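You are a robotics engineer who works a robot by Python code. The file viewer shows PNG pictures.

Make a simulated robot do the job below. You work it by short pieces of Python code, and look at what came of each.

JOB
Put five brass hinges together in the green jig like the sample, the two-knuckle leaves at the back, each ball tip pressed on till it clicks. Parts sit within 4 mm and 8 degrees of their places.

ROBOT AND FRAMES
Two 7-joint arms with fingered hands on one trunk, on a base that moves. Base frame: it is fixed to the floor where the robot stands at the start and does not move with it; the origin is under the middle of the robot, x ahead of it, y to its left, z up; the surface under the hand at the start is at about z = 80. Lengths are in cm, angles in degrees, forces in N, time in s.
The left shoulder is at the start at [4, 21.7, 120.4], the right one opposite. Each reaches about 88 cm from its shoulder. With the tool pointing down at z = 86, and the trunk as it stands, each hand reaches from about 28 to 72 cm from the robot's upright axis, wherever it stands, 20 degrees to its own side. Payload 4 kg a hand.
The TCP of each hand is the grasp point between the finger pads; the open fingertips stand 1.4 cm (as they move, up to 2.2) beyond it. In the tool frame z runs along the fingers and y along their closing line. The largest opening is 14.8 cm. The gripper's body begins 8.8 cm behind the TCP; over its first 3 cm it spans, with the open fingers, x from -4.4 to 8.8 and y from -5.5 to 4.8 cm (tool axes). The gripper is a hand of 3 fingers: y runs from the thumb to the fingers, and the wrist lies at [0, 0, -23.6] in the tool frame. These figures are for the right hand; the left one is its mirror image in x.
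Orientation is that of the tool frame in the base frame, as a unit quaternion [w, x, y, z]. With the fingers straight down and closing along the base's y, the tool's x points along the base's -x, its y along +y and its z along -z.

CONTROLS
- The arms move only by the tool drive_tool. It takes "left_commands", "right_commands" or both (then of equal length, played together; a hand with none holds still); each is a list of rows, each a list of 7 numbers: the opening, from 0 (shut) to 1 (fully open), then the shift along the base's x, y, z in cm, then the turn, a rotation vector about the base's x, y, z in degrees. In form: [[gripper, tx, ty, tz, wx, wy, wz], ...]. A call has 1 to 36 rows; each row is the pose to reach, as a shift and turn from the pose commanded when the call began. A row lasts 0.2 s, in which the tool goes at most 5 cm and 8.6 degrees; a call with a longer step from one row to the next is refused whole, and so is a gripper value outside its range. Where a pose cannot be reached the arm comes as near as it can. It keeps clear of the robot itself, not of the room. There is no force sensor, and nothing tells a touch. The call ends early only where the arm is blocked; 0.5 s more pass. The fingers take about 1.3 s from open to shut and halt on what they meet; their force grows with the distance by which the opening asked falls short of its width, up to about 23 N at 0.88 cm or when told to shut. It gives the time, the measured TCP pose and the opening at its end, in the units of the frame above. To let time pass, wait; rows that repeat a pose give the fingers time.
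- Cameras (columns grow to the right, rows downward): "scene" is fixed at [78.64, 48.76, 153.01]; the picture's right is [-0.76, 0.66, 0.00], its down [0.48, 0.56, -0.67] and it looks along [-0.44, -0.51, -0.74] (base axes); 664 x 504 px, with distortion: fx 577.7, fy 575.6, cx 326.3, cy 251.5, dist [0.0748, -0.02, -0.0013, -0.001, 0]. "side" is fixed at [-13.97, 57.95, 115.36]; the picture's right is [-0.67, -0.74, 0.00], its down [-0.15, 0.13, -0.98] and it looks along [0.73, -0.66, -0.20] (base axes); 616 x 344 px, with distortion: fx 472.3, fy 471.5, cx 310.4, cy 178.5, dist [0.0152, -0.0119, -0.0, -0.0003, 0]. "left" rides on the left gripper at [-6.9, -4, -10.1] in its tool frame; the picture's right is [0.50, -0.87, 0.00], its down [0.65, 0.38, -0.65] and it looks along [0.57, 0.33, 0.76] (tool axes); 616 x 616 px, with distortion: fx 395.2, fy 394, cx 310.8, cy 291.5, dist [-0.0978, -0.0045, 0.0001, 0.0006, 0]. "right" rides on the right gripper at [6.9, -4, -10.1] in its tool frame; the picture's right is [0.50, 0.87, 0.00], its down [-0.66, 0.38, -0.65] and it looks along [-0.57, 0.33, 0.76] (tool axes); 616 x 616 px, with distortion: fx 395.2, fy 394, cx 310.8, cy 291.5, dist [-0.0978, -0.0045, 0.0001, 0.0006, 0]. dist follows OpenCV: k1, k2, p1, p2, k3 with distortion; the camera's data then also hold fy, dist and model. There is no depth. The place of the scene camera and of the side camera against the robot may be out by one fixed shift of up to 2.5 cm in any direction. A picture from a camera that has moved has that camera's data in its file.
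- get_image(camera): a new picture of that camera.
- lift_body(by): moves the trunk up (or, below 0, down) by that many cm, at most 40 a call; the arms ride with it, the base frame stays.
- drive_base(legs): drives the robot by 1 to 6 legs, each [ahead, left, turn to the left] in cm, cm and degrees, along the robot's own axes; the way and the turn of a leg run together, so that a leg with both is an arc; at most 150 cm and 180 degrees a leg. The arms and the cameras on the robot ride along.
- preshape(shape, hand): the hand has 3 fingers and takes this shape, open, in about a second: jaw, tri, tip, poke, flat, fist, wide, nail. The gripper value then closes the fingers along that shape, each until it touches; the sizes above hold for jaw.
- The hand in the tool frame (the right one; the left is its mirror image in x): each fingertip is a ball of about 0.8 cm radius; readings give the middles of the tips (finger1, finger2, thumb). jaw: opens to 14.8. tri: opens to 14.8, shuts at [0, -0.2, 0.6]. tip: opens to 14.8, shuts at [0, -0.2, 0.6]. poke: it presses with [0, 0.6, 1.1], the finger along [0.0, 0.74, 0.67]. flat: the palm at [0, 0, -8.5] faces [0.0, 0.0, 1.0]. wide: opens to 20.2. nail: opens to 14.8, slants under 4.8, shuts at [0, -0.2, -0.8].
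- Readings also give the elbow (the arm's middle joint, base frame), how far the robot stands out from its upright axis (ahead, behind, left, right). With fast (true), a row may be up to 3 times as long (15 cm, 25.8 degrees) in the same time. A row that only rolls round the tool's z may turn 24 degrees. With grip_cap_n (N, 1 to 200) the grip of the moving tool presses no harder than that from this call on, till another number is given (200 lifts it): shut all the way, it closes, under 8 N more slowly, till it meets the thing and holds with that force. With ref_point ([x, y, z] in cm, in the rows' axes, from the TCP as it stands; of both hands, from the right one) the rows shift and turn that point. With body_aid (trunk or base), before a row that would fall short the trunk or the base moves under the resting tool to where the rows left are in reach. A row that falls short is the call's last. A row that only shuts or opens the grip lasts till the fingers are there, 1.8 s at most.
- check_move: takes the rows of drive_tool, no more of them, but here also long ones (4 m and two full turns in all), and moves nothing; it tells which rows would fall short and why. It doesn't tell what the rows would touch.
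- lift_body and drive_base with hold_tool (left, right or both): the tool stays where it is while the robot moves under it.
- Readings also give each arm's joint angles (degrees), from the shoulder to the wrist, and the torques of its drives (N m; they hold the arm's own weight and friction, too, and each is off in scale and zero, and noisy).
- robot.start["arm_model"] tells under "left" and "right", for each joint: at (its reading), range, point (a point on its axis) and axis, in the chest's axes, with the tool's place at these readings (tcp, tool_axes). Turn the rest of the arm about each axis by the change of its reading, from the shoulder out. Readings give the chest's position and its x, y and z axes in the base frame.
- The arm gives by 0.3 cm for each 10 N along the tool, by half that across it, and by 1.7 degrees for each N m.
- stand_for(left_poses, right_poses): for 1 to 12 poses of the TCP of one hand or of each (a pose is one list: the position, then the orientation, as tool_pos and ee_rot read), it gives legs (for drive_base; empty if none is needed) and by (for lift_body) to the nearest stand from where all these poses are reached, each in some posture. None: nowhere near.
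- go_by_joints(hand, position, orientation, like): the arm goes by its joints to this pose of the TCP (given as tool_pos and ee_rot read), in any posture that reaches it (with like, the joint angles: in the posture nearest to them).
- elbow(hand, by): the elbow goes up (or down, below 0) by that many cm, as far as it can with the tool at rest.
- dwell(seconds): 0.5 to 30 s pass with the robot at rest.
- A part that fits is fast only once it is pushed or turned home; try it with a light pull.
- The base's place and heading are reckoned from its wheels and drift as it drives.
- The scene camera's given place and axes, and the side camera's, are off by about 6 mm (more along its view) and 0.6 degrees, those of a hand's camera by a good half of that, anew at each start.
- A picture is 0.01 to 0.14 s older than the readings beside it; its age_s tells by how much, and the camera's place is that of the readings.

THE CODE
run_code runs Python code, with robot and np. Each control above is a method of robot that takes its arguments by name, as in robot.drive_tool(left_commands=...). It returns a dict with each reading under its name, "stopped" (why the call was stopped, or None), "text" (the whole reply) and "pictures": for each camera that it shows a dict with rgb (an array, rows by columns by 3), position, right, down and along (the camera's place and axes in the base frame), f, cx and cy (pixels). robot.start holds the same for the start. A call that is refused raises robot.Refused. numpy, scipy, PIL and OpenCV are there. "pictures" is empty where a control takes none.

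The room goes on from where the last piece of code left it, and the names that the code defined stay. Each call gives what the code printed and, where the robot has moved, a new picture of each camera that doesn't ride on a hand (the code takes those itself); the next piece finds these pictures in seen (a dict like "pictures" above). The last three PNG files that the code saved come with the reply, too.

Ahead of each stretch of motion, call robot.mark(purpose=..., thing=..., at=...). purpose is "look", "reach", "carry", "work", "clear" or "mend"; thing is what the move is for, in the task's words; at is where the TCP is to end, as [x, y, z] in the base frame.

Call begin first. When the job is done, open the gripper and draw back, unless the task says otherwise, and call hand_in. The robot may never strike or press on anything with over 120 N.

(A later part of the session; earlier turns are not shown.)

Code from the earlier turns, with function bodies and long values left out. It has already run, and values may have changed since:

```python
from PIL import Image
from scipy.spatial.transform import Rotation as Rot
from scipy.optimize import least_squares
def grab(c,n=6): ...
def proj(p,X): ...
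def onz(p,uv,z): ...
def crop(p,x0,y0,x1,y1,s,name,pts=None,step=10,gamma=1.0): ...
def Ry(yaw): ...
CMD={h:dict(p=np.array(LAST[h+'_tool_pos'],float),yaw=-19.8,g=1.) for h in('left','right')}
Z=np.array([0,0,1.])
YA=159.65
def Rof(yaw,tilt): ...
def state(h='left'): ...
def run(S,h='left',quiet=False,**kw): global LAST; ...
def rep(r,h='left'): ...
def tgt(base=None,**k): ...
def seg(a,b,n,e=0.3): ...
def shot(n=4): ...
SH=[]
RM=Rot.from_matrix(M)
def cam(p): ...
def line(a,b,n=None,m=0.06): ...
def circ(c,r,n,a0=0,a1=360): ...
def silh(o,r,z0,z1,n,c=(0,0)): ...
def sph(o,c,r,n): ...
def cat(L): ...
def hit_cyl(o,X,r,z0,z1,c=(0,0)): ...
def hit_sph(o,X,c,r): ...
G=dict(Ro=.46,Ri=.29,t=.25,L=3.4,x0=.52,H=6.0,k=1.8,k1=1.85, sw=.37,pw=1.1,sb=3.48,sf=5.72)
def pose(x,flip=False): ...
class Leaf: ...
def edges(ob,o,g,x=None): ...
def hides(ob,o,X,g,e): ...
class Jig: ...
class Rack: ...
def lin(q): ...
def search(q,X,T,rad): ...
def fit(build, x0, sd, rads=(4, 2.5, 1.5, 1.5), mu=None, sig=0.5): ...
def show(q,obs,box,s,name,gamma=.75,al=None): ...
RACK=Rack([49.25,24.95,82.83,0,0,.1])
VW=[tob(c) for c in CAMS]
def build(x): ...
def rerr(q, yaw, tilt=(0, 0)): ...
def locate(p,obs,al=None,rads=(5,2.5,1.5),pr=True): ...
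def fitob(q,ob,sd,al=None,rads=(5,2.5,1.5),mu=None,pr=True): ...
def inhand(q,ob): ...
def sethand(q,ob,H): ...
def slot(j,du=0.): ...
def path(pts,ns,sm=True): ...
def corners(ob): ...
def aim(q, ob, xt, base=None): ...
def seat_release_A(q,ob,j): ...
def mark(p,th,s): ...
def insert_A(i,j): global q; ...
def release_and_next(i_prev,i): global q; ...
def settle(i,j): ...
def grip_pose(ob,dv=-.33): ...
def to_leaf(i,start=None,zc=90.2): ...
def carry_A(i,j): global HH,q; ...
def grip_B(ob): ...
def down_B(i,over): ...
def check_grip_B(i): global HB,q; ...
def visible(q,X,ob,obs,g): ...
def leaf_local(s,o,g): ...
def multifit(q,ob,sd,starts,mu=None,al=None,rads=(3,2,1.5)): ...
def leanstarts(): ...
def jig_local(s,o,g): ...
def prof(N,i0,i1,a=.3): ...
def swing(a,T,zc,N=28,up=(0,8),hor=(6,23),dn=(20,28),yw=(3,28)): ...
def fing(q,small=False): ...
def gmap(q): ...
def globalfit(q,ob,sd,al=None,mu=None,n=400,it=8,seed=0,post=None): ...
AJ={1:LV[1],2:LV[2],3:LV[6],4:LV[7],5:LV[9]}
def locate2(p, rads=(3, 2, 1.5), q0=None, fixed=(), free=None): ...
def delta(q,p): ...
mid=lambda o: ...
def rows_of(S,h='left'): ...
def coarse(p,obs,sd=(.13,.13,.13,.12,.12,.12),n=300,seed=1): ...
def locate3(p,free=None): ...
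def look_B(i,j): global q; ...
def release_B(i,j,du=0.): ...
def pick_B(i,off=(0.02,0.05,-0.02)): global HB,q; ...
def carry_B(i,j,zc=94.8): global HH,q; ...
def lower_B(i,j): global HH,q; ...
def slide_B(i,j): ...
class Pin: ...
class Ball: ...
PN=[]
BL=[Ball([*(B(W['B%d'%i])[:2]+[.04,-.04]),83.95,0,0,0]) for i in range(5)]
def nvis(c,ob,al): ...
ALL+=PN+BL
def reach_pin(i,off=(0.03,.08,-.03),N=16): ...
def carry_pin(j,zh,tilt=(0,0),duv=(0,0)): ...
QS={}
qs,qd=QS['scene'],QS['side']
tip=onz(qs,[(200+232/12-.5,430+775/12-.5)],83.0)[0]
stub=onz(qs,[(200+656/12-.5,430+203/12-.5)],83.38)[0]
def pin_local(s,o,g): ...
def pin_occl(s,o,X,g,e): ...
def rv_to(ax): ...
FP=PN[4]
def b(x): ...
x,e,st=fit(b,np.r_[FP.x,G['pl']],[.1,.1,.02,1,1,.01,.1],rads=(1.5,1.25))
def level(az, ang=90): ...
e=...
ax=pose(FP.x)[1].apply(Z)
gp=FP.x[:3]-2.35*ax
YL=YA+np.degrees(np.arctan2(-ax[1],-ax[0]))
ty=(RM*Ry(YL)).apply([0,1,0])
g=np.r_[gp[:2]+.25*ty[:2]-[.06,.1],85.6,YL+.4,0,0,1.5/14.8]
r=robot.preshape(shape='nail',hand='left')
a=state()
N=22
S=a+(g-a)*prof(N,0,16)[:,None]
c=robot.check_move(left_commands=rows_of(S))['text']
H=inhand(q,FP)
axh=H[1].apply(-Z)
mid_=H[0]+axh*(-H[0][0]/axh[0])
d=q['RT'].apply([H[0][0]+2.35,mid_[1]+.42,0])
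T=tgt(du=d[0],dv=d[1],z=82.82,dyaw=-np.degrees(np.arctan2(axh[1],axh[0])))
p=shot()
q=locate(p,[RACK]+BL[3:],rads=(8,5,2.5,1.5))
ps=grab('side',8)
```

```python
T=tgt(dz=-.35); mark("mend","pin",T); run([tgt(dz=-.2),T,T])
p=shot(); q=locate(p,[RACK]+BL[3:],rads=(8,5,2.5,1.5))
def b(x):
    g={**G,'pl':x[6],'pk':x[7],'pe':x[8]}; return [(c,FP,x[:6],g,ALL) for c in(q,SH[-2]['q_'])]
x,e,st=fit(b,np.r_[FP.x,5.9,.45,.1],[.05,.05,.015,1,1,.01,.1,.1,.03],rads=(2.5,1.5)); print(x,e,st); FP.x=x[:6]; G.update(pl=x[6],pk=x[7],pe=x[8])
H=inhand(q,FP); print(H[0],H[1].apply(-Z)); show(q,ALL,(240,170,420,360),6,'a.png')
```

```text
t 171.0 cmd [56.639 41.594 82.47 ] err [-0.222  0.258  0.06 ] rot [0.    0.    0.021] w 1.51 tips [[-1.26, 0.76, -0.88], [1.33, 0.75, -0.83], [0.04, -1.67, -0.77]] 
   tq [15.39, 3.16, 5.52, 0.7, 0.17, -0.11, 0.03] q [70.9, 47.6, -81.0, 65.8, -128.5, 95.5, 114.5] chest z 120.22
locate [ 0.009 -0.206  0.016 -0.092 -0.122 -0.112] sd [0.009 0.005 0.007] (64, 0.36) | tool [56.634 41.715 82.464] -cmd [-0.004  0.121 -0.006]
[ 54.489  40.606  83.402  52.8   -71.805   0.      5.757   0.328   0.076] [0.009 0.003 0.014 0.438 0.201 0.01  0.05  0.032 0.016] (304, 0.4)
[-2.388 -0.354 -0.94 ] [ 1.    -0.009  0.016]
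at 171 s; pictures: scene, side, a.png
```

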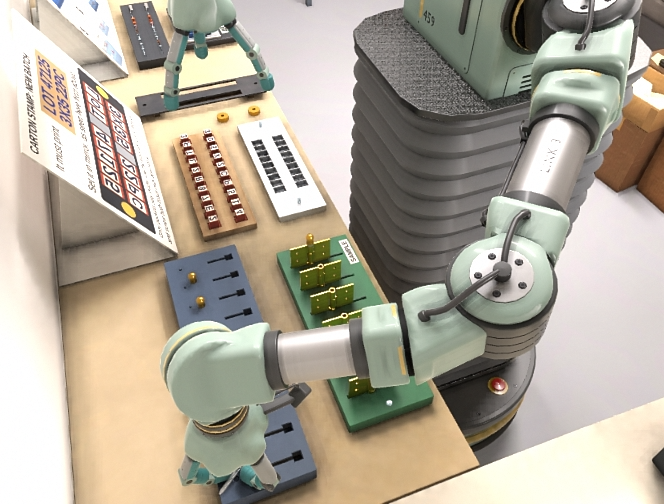

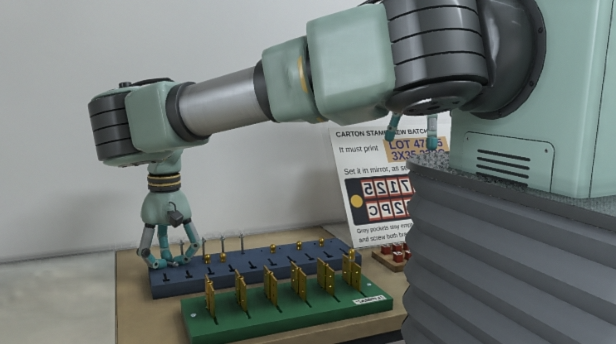

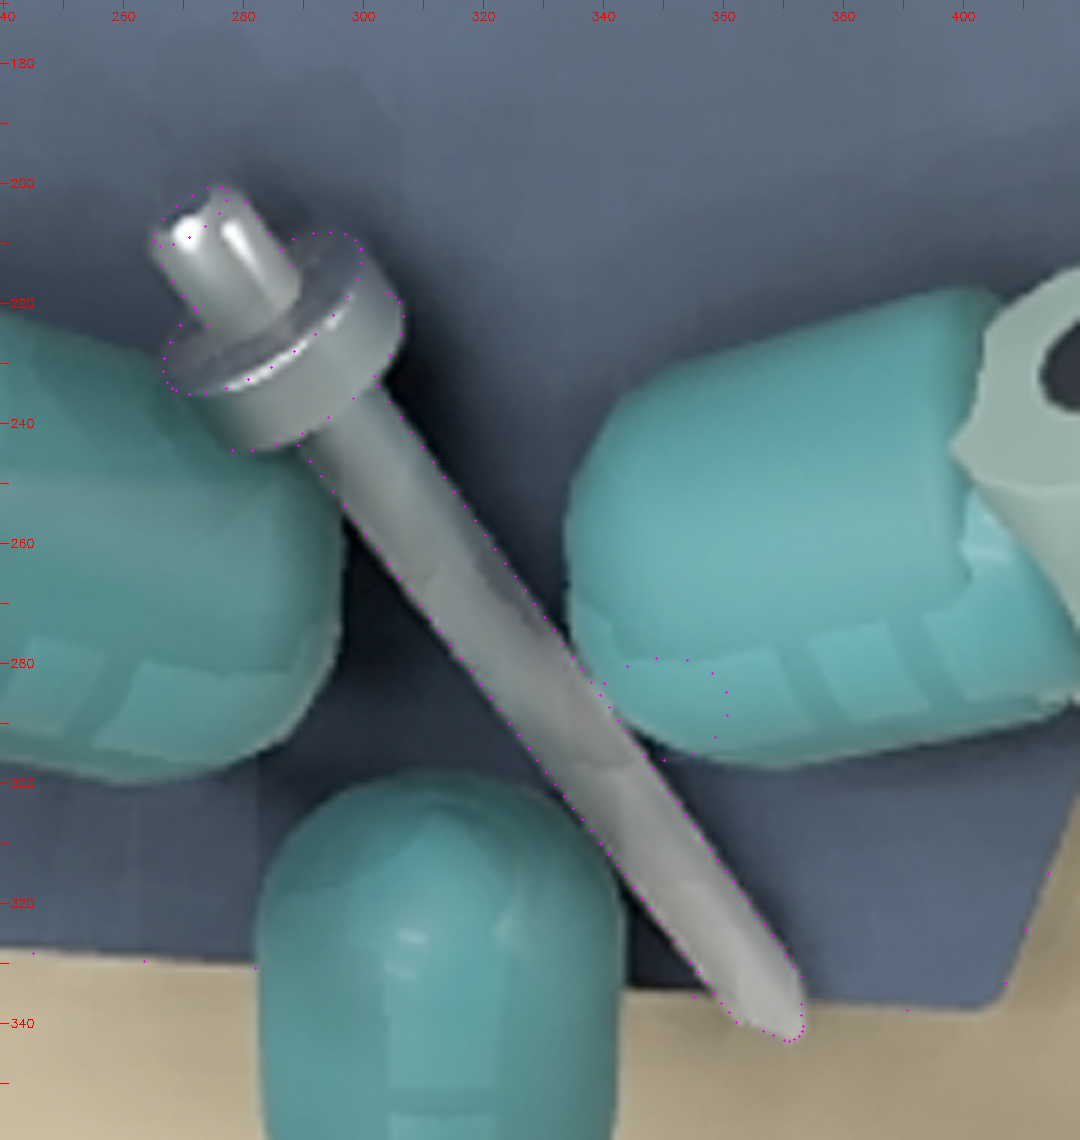

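```python
def sidecam(c='side',n=8):
    p_=grab(c,n); o=dict(QS[c]); o['rgb']=p_['rgb']; o.pop('f32',None); o.pop('gm',None); return o
sq=sidecam(); pts=[]
for tp in q['tips']:
    X,_=sph(sq['position'],q['T']+q['RT'].apply(tp),.8,24); pts+=list(proj(sq,X))
crop(sq,130,225,210,290,14,'a.png',pts=pts,gamma=.75)
pts=[]
for tp in q['tips']:
    X,_=sph(q['position'],q['T']+q['RT'].apply(tp),.8,24); pts+=list(proj(q,X))
crop(q,160,190,470,400,4,'b.png',pts=pts,gamma=.9)
```

```text
at 171 s; pictures: a.png, b.png
```

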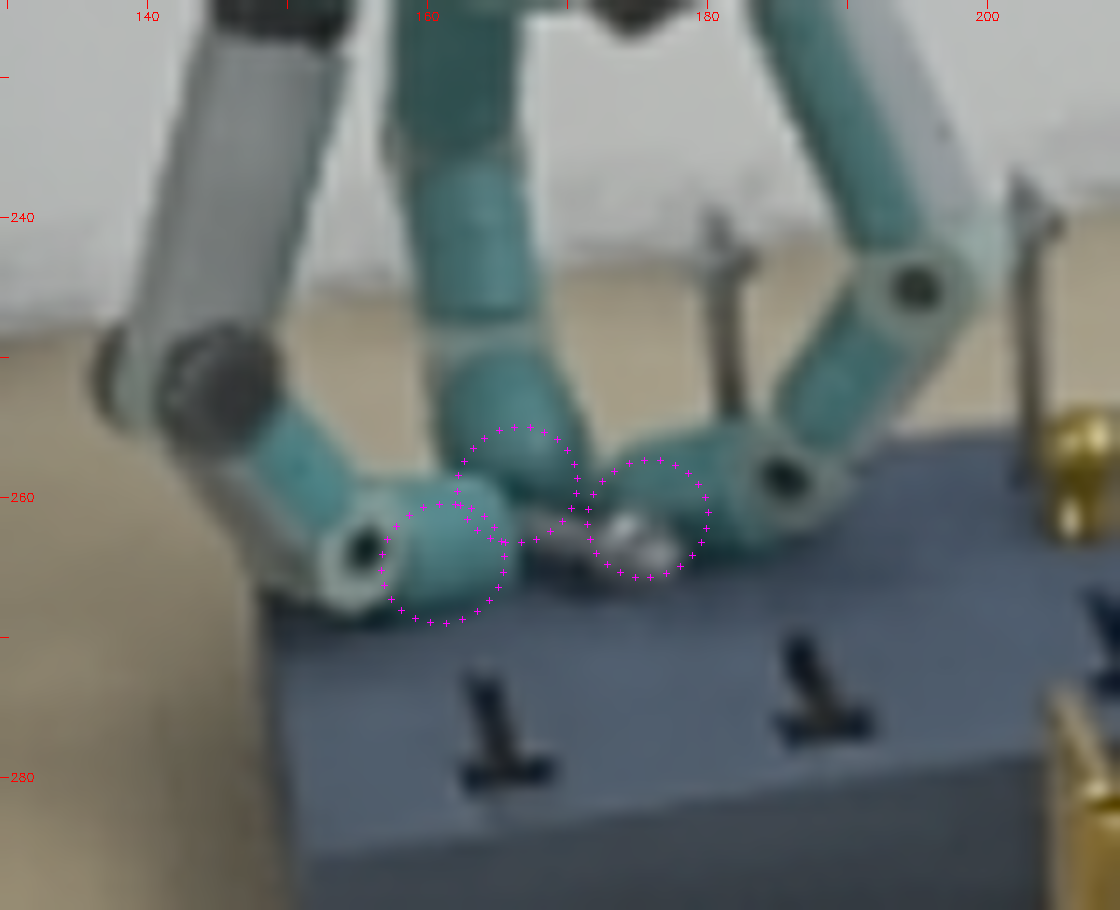

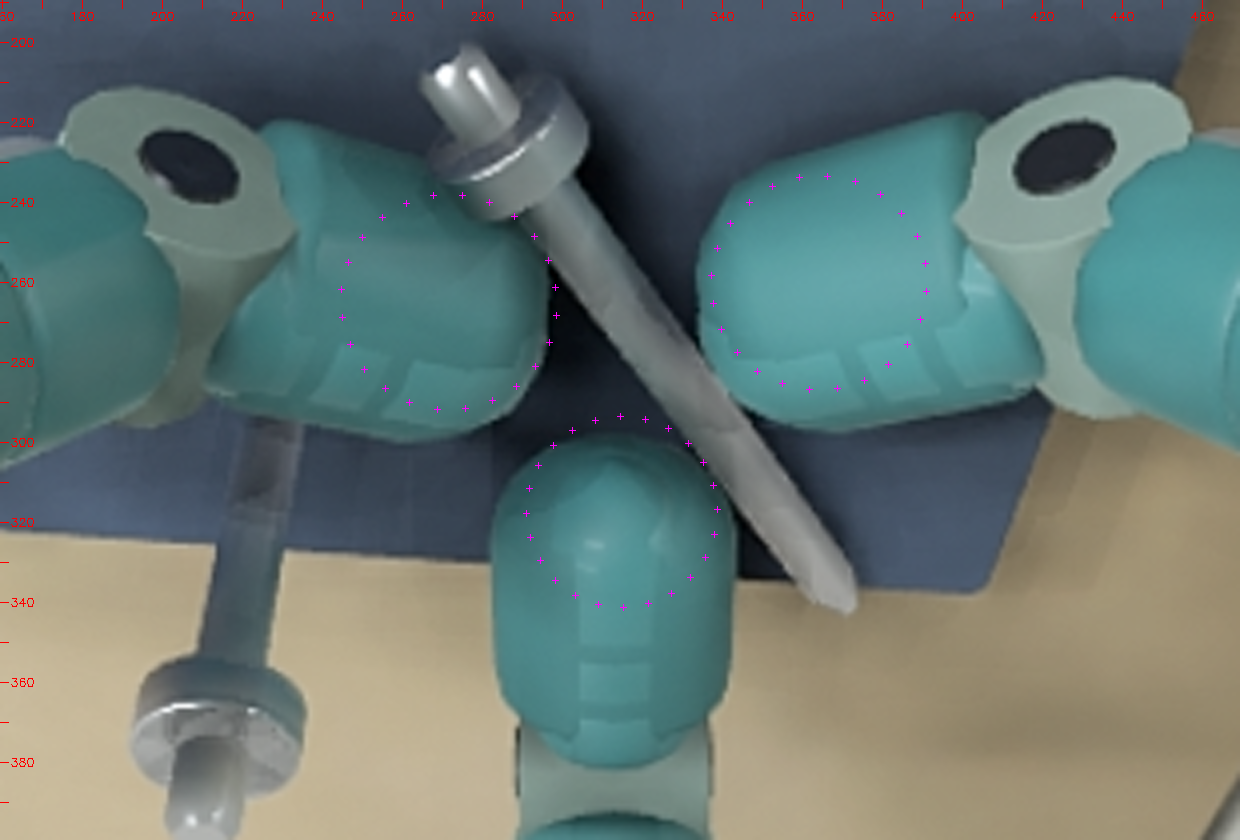

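```python
T=tgt(dz=-.2); mark("mend","pin",tgt(dz=2.2))
run([T,tgt(T,g=0),tgt(T,g=0)],grip_cap_n=5)
p=shot(); crop(p,180,130,460,400,4,'a.png',gamma=.8)
```

```text
t 172.2 cmd [56.639 41.594 82.27 ] err [-0.108 -0.105  0.24 ] rot [-0.101 -0.054  0.021] w 0.42 tips [[-0.59, 0.45, -0.8], [0.74, 0.3, -0.82], [0.02, -1.22, -0.81]] 
   tq [13.82, 4.22, 4.35, 0.33, 0.07, -0.16, -0.04] q [70.8, 47.4, -80.9, 65.5, -128.5, 95.4, 114.4] chest z 120.06
at 172 s; pictures: scene, side, a.png
```

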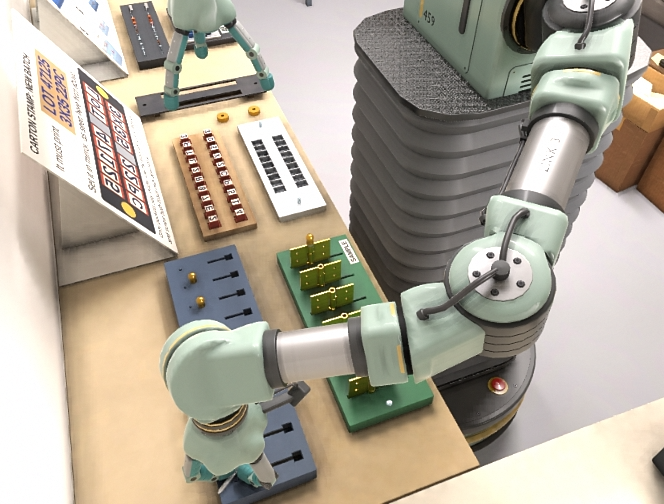

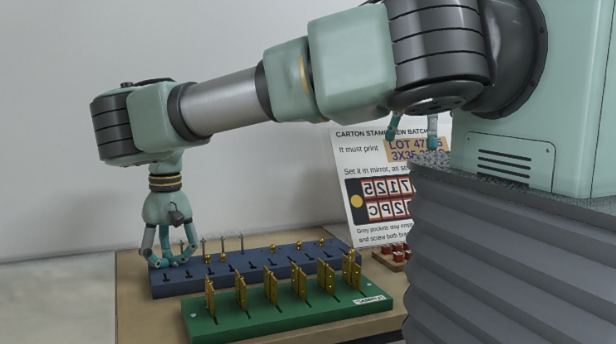

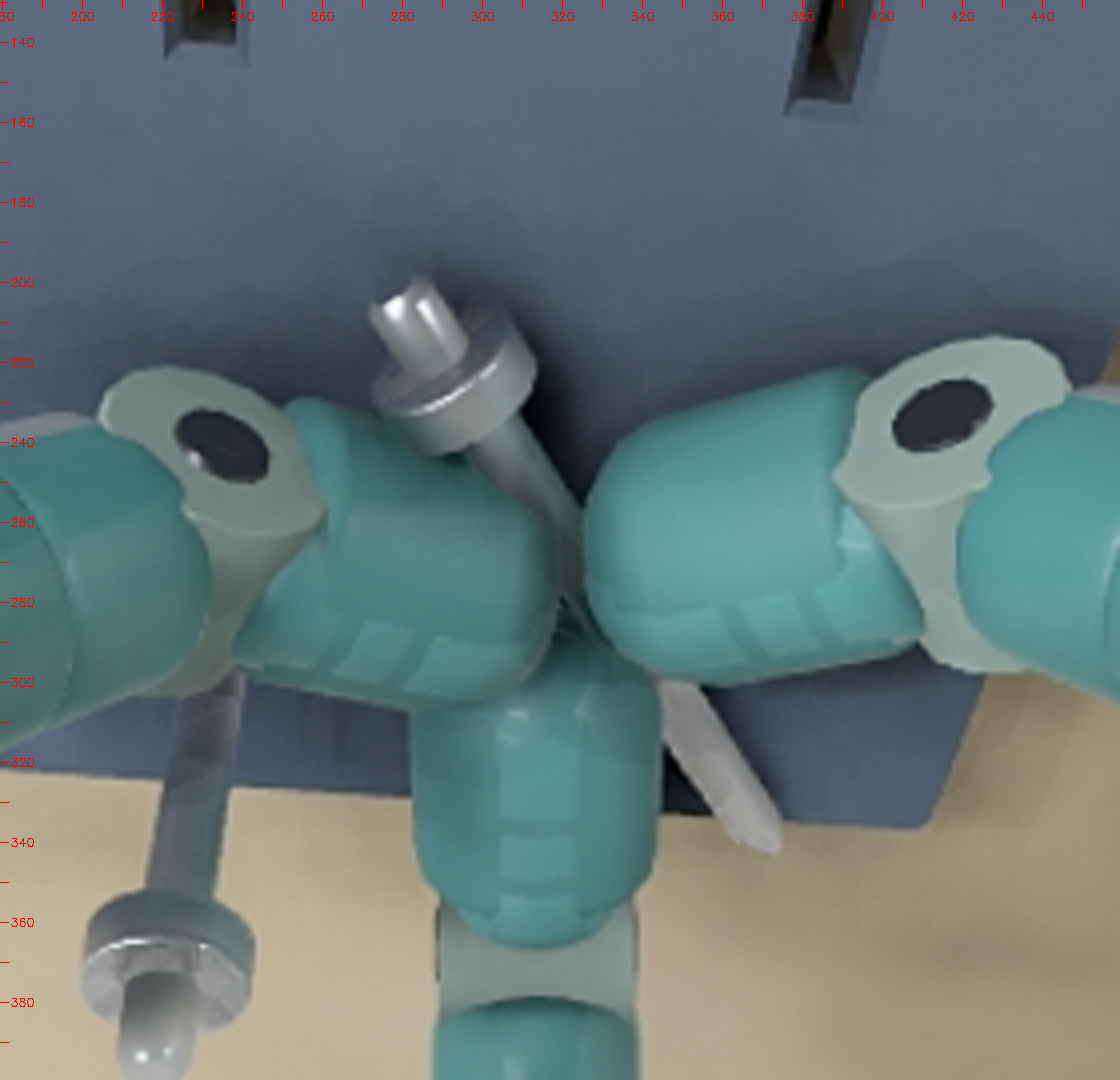

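```python
pa=p
run([tgt(dz=.5),tgt(dz=1.0)])
p=shot(); 
Image.fromarray(np.hstack([crop(x,250,180,400,360,5,None,gamma=.8) for x in(pa,p)])).save('a.png')
sq=sidecam(); crop(sq,130,225,210,290,12,'b.png',gamma=.75)
```

```text
t 173.3 cmd [56.639 41.594 83.27 ] err [-0.13  -0.018 -0.01 ] rot [0.    0.    0.021] w 0.42 tips [[-0.59, 0.45, -0.8], [0.74, 0.3, -0.82], [0.0, -1.11, -0.83]] 
   tq [16.68, 3.95, 5.29, 0.91, 0.2, 0.01, -0.03] q [71.7, 47.9, -81.2, 66.6, -128.7, 96.5, 114.6] chest z 120.1
at 173 s; pictures: scene, side, a.png, b.png
```

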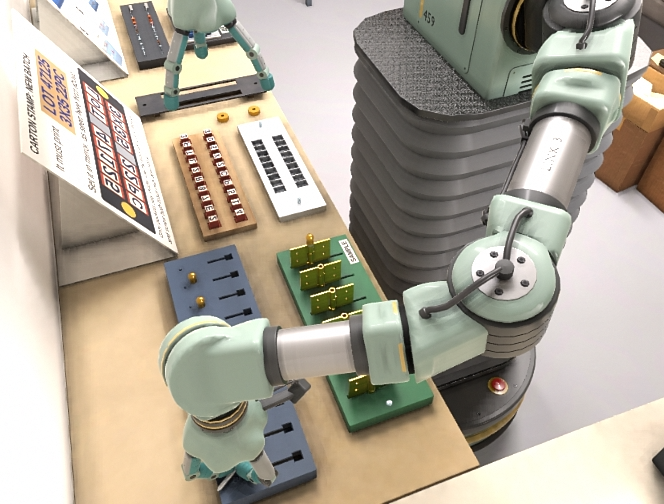

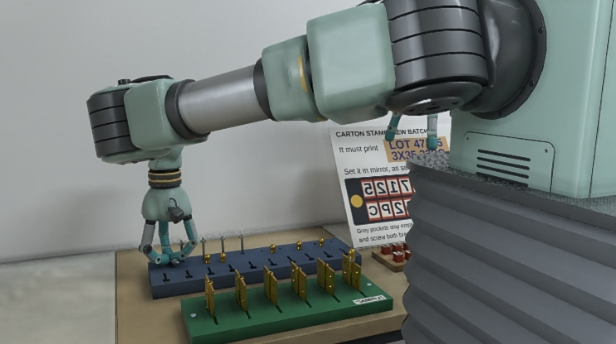

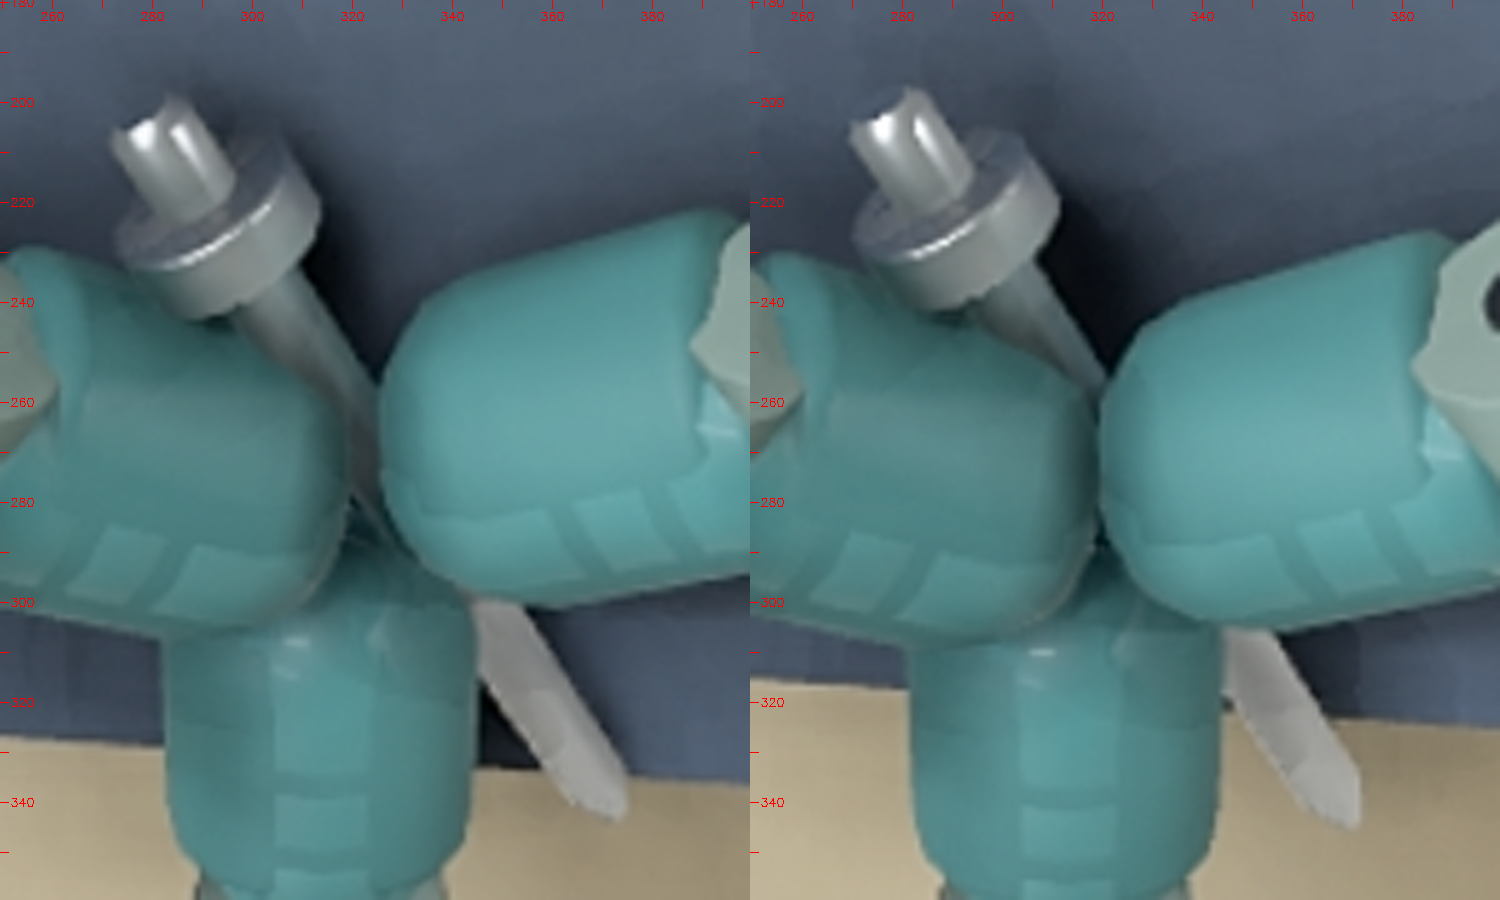

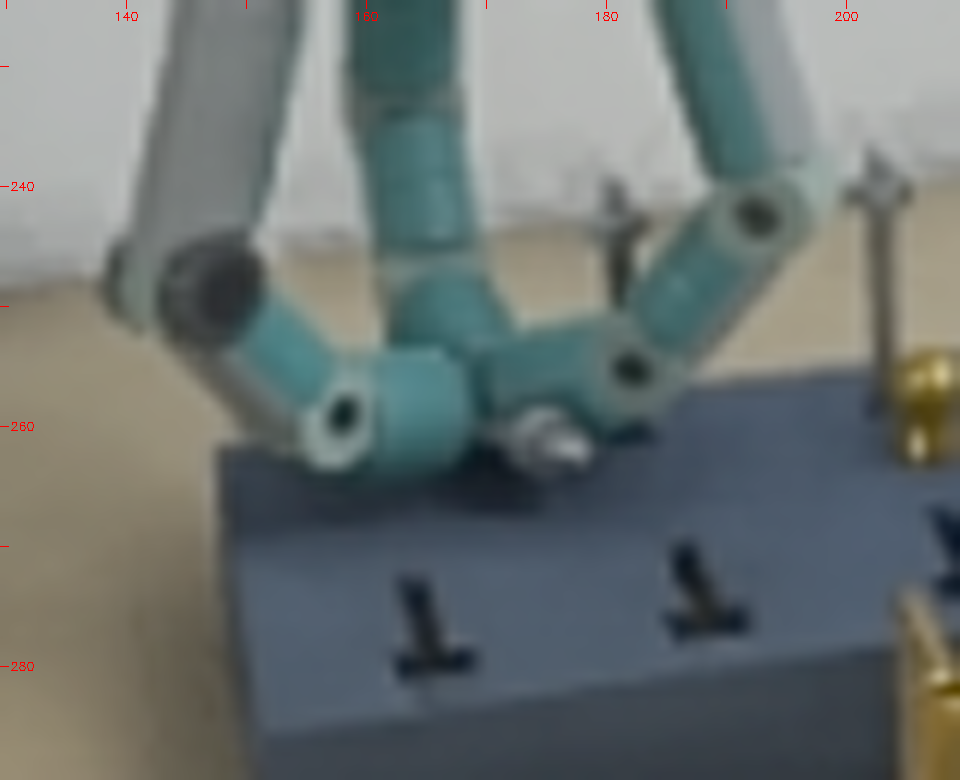

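```python
pb=p; LAST=robot.dwell(seconds=2.5); rep(LAST); p=shot()
Image.fromarray(np.hstack([crop(x,250,180,400,360,5,None,gamma=.8) for x in(pb,p)])).save('a.png')
for pp in (pb,p):
    q=locate(pp,[RACK]+BL[3:],rads=(8,5,2.5,1.5),pr=False); sethand(q,FP,H); FP.x[2]-=.1; globalfit(q,FP,[.15,.15,.15,2,2,.01]); HP=inhand(q,FP); print(HP[0],HP[1].apply(-Z))
show(q,ALL,(240,170,420,360),5,'b.png')
```

```text
t 175.8 cmd [56.639 41.594 83.27 ] err [-0.125  0.027 -0.02 ] rot [0.    0.    0.021] w 0.42 tips [[-0.59, 0.45, -0.8], [0.74, 0.3, -0.82], [0.0, -1.11, -0.83]] 
   tq [16.15, 3.58, 5.42, 0.81, 0.18, -0.01, -0.04] q [71.7, 47.9, -81.2, 66.5, -128.7, 96.4, 114.5] chest z 120.1
fit [ 54.337  40.586  84.156  49.899 -74.327   0.019] sd [0.026 0.003 0.041 0.24  0.148 0.01 ] (110, 0.37) score 82 of 157
[-2.439 -0.53  -1.014] [0.999 0.033 0.01 ]
fit [ 54.347  40.623  84.154  49.903 -74.282   0.027] sd [0.026 0.003 0.042 0.242 0.149 0.01 ] (112, 0.36) score 82 of 157
[-2.437 -0.529 -1.011] [0.999 0.033 0.011]
at 176 s; pictures: scene, side, a.png, b.png
```

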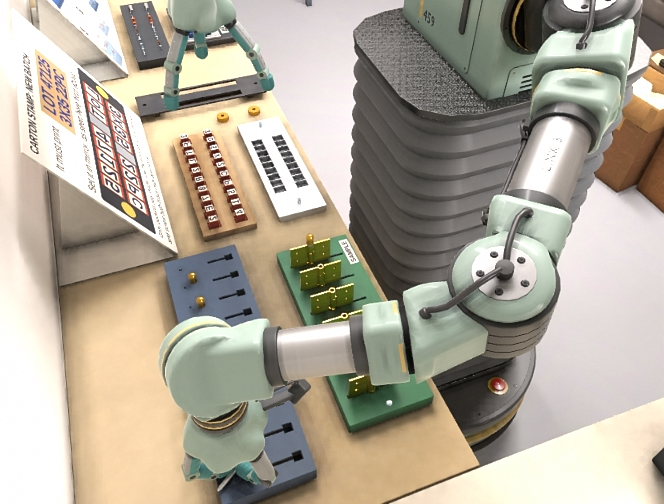

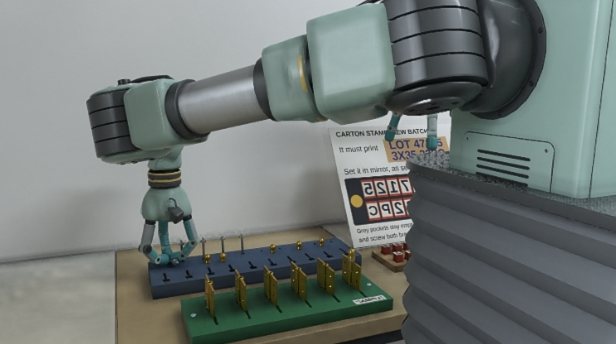

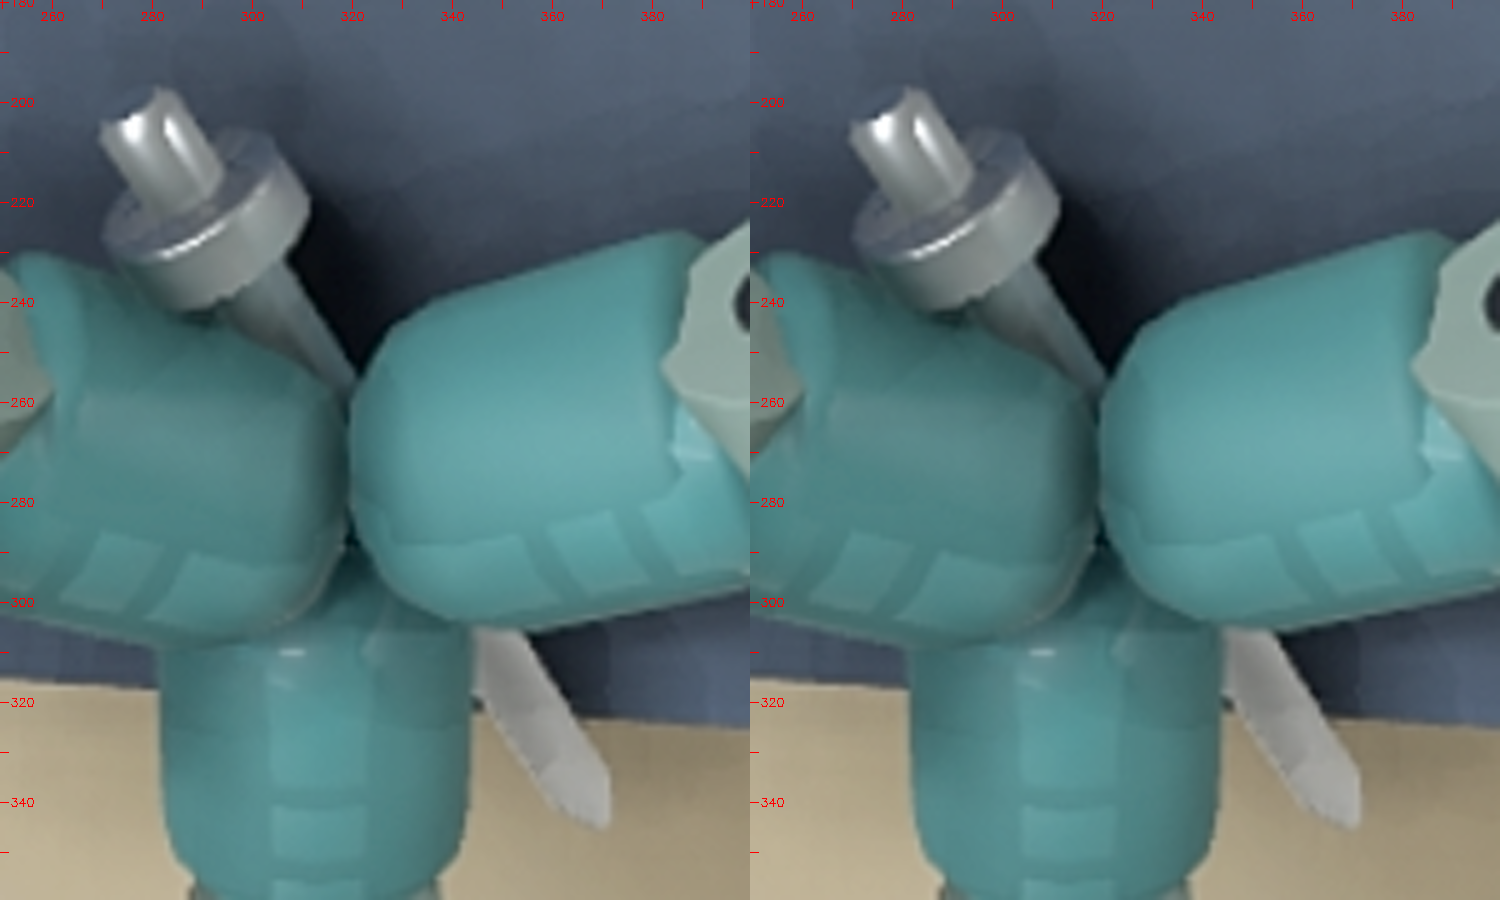

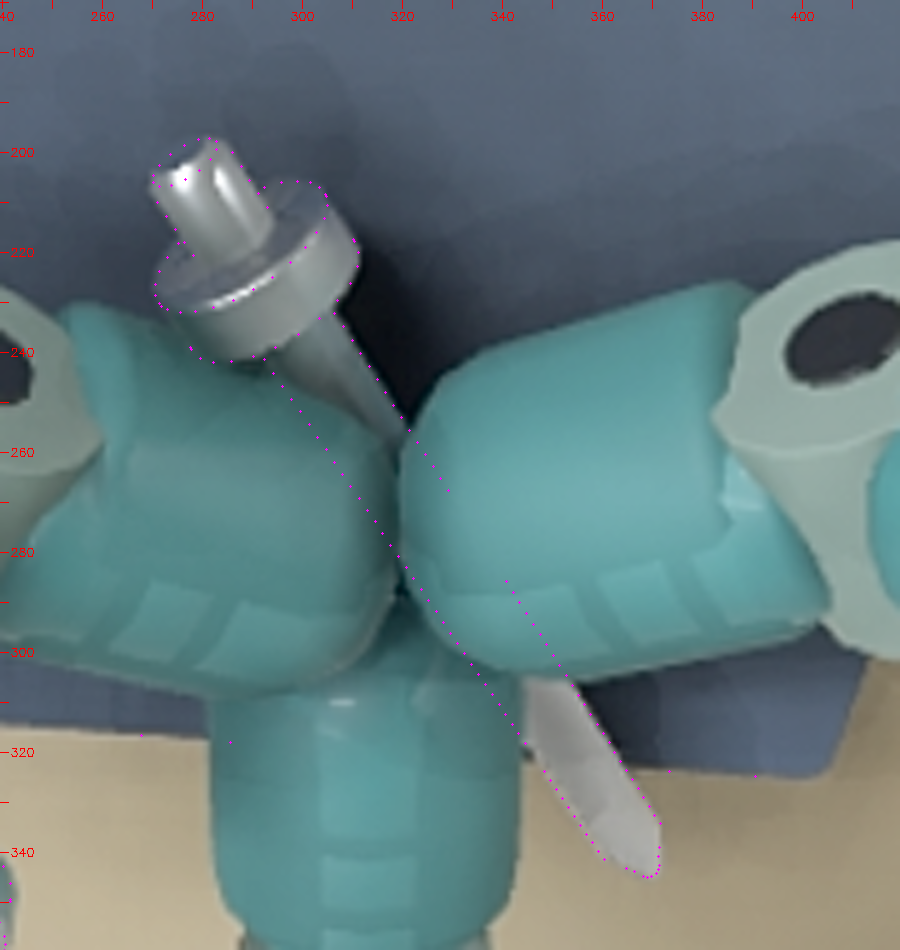

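```python
def solve_rot(R,y0):
    f=lambda y:(R*(RM*Rof(y[0],y[1:])).inv()).as_rotvec()*57.3
    return least_squares(f,y0).x
def align(a,b):
    c=np.cross(a,b); n=np.linalg.norm(c); return Rot.from_rotvec(c/n*np.arctan2(n,a@b)) if n>1e-9 else Rot.identity()
axh=HP[1].apply(-Z); tiph=HP[0]+axh*G['pl']; print(tiph)
L=level(335); R=RM*Rof(L[0],L[1:]); R=align(R.apply(axh),-Z)*R; L=solve_rot(R,L); L[0]+=.0
A=AJ[5]; T=np.r_[np.r_[A.x[:2],86.75+1.2]-R.apply(tiph),L,0]; print(T)
a=state(); N=36
S=a+(T-a)*prof(N,8,30)[:,None]; S[:,3:6]=a[3:6]+(T[3:6]-a[3:6])*prof(N,7,31,.2)[:,None]
S[:,2]=a[2]+(96.5-a[2])*prof(N,0,13,.4)+(T[2]-96.5)*prof(N,27,36,.4)
print(robot.check_move(left_commands=rows_of(S))['text'])
rw=np.array(rows_of(S)); Rr=Rot.from_rotvec(np.radians(rw[:,4:])); print(np.degrees((Rr[1:]*Rr[:-1].inv()).magnitude()).max(),np.linalg.norm(np.diff(rw[:,4:],axis=0),axis=1).max())
for s in S[::3]:
    R_=RM*Rof(s[3],s[4:6]); print(s[:3].round(1),'wrist',(s[:3]+R_.apply([0,0,-23.6])).round(1),'f2 knuckle',(s[:3]+R_.apply([5,3.1,-4.6])).round(1),'cam',(s[:3]+R_.apply([-8,-4.6,-11])).round(1))
```

```text
[ 3.317 -0.338 -0.95 ]
[ 37.68   37.351  91.244 316.536 -37.793 -81.009   0.   ]
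left hand would fall short: row 31, 32, 33, 34, 35, 36 (row 31: the arm would meet the robot's body; short by 0.3 cm and 0.0 degrees; another posture of the arm reaches the last pose; with body_aid the robot looks for a place from which the rows are in reach)
left fingertips at the last pose, as now bent (base frame): [[48.0, 22.8, 91.9], [47.9, 22.8, 90.6], [46.8, 21.8, 91.4]]
7.835709097259682 8.359059091757405
[56.6 41.6 83.4] wrist [ 56.6  41.6 107. ] f2 knuckle [62.5 42.  88. ] cam [47.5 40.6 94.4]
[56.6 41.6 85.9] wrist [ 56.6  41.6 109.5] f2 knuckle [62.5 42.  90.5] cam [47.5 40.6 96.9]
[56.6 41.6 90.7] wrist [ 56.6  41.6 114.3] f2 knuckle [62.5 42.  95.3] cam [ 47.5  40.6 101.7]
[56.3 41.5 95. ] wrist [ 54.6  42.3 118.6] f2 knuckle [ 61.7  42.7 100. ] cam [ 46.5  40.  105.4]
[54.3 41.1 96.5] wrist [ 48.1  43.9 119.1] f2 knuckle [ 58.2  44.3 102. ] cam [ 43.5  37.9 105.5]
[50.9 40.3 96.5] wrist [ 39.9  45.4 116.8] f2 knuckle [ 52.6  45.6 101.4] cam [ 39.9  35.7 104.5]
[47.2 39.5 96.5] wrist [ 32.1  46.5 113.3] f2 knuckle [46.7 46.2 99.8] cam [ 36.4  34.3 104.5]
[43.5 38.6 96.5] wrist [ 25.2  47.2 108.8] f2 knuckle [41.4 45.8 97.3] cam [ 32.8  34.1 105. ]
[40.  37.9 96.5] wrist [ 19.6  47.4 103.5] f2 knuckle [37.  44.4 94.5] cam [ 29.1  35.1 105.4]
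[38.1 37.4 96.4] wrist [16.7 47.4 98.4] f2 knuckle [35.  42.7 92. ] cam [ 26.5  37.1 104.9]
[37.7 37.4 94.4] wrist [16.3 47.3 94.6] f2 knuckle [34.7 42.  89.3] cam [ 26.   38.  102.6]
[37.7 37.4 91.8] wrist [16.3 47.3 92. ] f2 knuckle [34.7 42.  86.7] cam [ 26.  38. 100.]
at 176 s; pictures: scene, side
```

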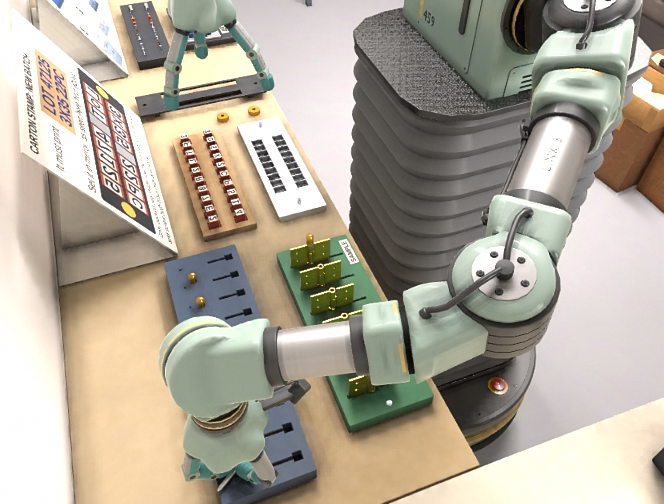

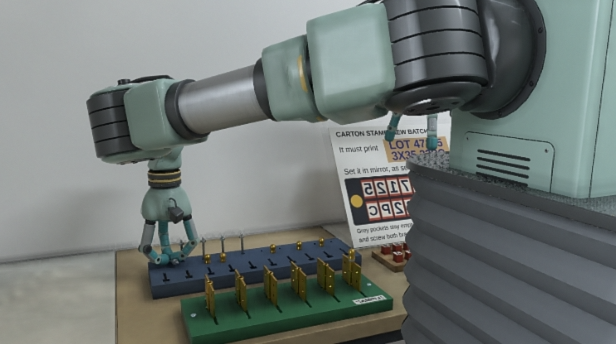

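```python
print('box foot',onz(VW[2],[(267,344),(193,351)],80),'table edge',onz(VW[2],[(287,200),(318,360),(355,518)],80), onz(QS['scene'],[(657,458),(664,398)],80))
def plan_level(az,zc=96.5):
    L=level(az); R=RM*Rof(L[0],L[1:]); R=align(R.apply(axh),-Z)*R; L=solve_rot(R,L)
    T=np.r_[np.r_[A.x[:2],86.75+1.2]-R.apply(tiph),L,0]; a=state(); N=34
    S=a+(T-a)*prof(N,8,29)[:,None]; S[:,3:6]=a[3:6]+(T[3:6]-a[3:6])*prof(N,7,30,.2)[:,None]
    S[:,2]=a[2]+(zc-a[2])*prof(N,0,13,.4)+(T[2]-zc)*prof(N,26,34,.4); return list(S),T,R
for az in (305,312,318,324,330):
    S,T,R=plan_level(az); print(az,'wrist',(T[:3]+R.apply([0,0,-23.6])).round(1),'joint3 off',(R.apply([2.8,1.6,-1.5]-tiph)).round(2),robot.check_move(left_commands=rows_of(S+[tgt(T,z=88.7),tgt(T,z=88.7,du=-3*np.cos(np.radians(az)),dv=-3*np.sin(np.radians(az)))]))['text'].split('\n')[0][:150])
```

```text
box foot [[ 5.978 58.059 80.   ]
 [ 6.217 68.85  80.   ]] table edge [[ 27.177  50.952  80.   ]
 [  1.355  51.588  80.   ]
 [-65.163  51.645  80.   ]] [[ 5.285 57.905 80.   ]
 [-1.623 51.424 80.   ]]
305 wrist [24.  56.1 91.5] joint3 off [1.29 1.57 0.46] every row is in reach
312 wrist [21.8 54.5 91.5] joint3 off [1.09 1.71 0.46] every row is in reach
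318 wrist [20.1 52.8 91.5] joint3 off [0.9  1.82 0.46] every row is in reach
324 wrist [18.6 51.  91.5] joint3 off [0.71 1.9  0.46] every row is in reach
330 wrist [17.2 49.1 91.5] joint3 off [0.51 1.97 0.46] every row is in reach
at 176 s; pictures: scene, side
```

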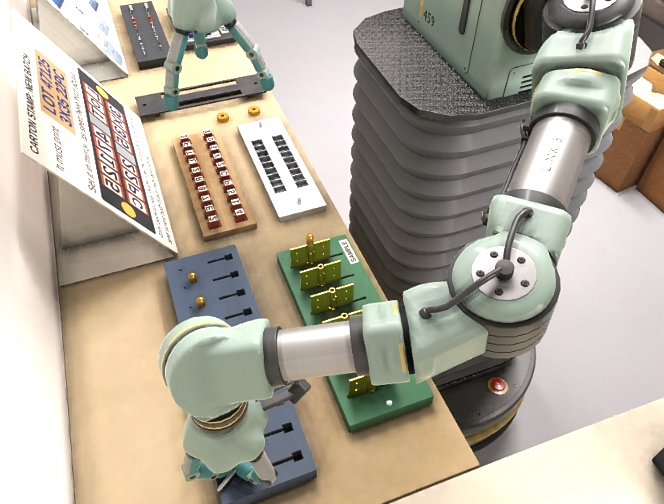

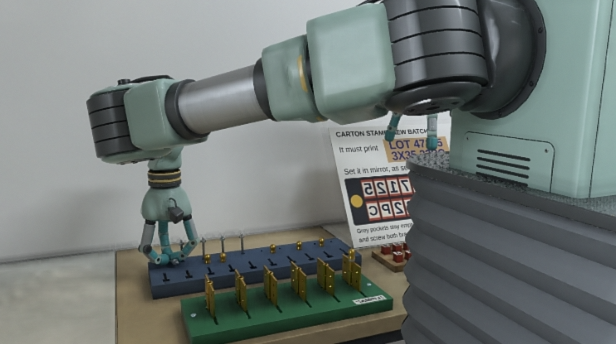

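```python
S,T,R=plan_level(320); mark("mend","pin",tgt(T,z=89)); r=run(S+[T]); print(r['left_elbow'],r['left_joint angles'])
p=shot(); q=cam(p); sethand(q,FP,HP); q=locate3(p); sethand(q,FP,HP); print(FP.x)
show(q,ALL,(0,0,616,616),2,'a.png'); show(q,ALL,(250,180,450,420),5,'b.png')
```

```text
t 183.5 cmd [37.64  37.071 91.244] err [-0.158 -0.185  0.076] rot [ 0.195  0.438 -0.041] w 0.42 tips [[-0.59, 0.45, -0.8], [0.74, 0.3, -0.82], [0.0, -1.11, -0.83]] 
   tq [2.83, 7.18, 0.49, 5.21, 1.02, 0.07, -0.03] q [-3.3, 9.6, 55.7, 105.2, -118.7, 114.4, 164.9] chest z 120.35
[13.45, 27.43, 84.75] [-3.3, 9.6, 55.7, 105.2, -118.7, 114.4, 164.9]
locate [ 0.195 -0.262  0.267 -0.106  0.007 -0.061] (768, 0.3) | tool [37.851 36.774 91.64 ] -cmd [ 0.211 -0.298  0.396]
   leaf 2 slot 1 [ 0.03  -0.01  86.761 -0.126 -0.036 -0.276]
   leaf 2 slot 2 [-0.005  0.035 86.759  0.122 -0.016 -0.585]
   leaf 2 slot 3 [ 0.02   0.016 86.758  0.036  0.035 -0.368]
   leaf 2 slot 5 [-0.138 -0.018 86.759  0.154  0.005  0.113]
   leaf 1 slot 3 [-0.001 -0.001 86.759  0.6   -0.018 -0.757]
   leaf 1 slot 5 [-0.106 -0.006 86.758 -0.005 -0.038 -0.15 ]
[ 36.822  37.062  94.109   0.336   0.093 105.754]
at 184 s; pictures: scene, side, a.png, b.png
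```

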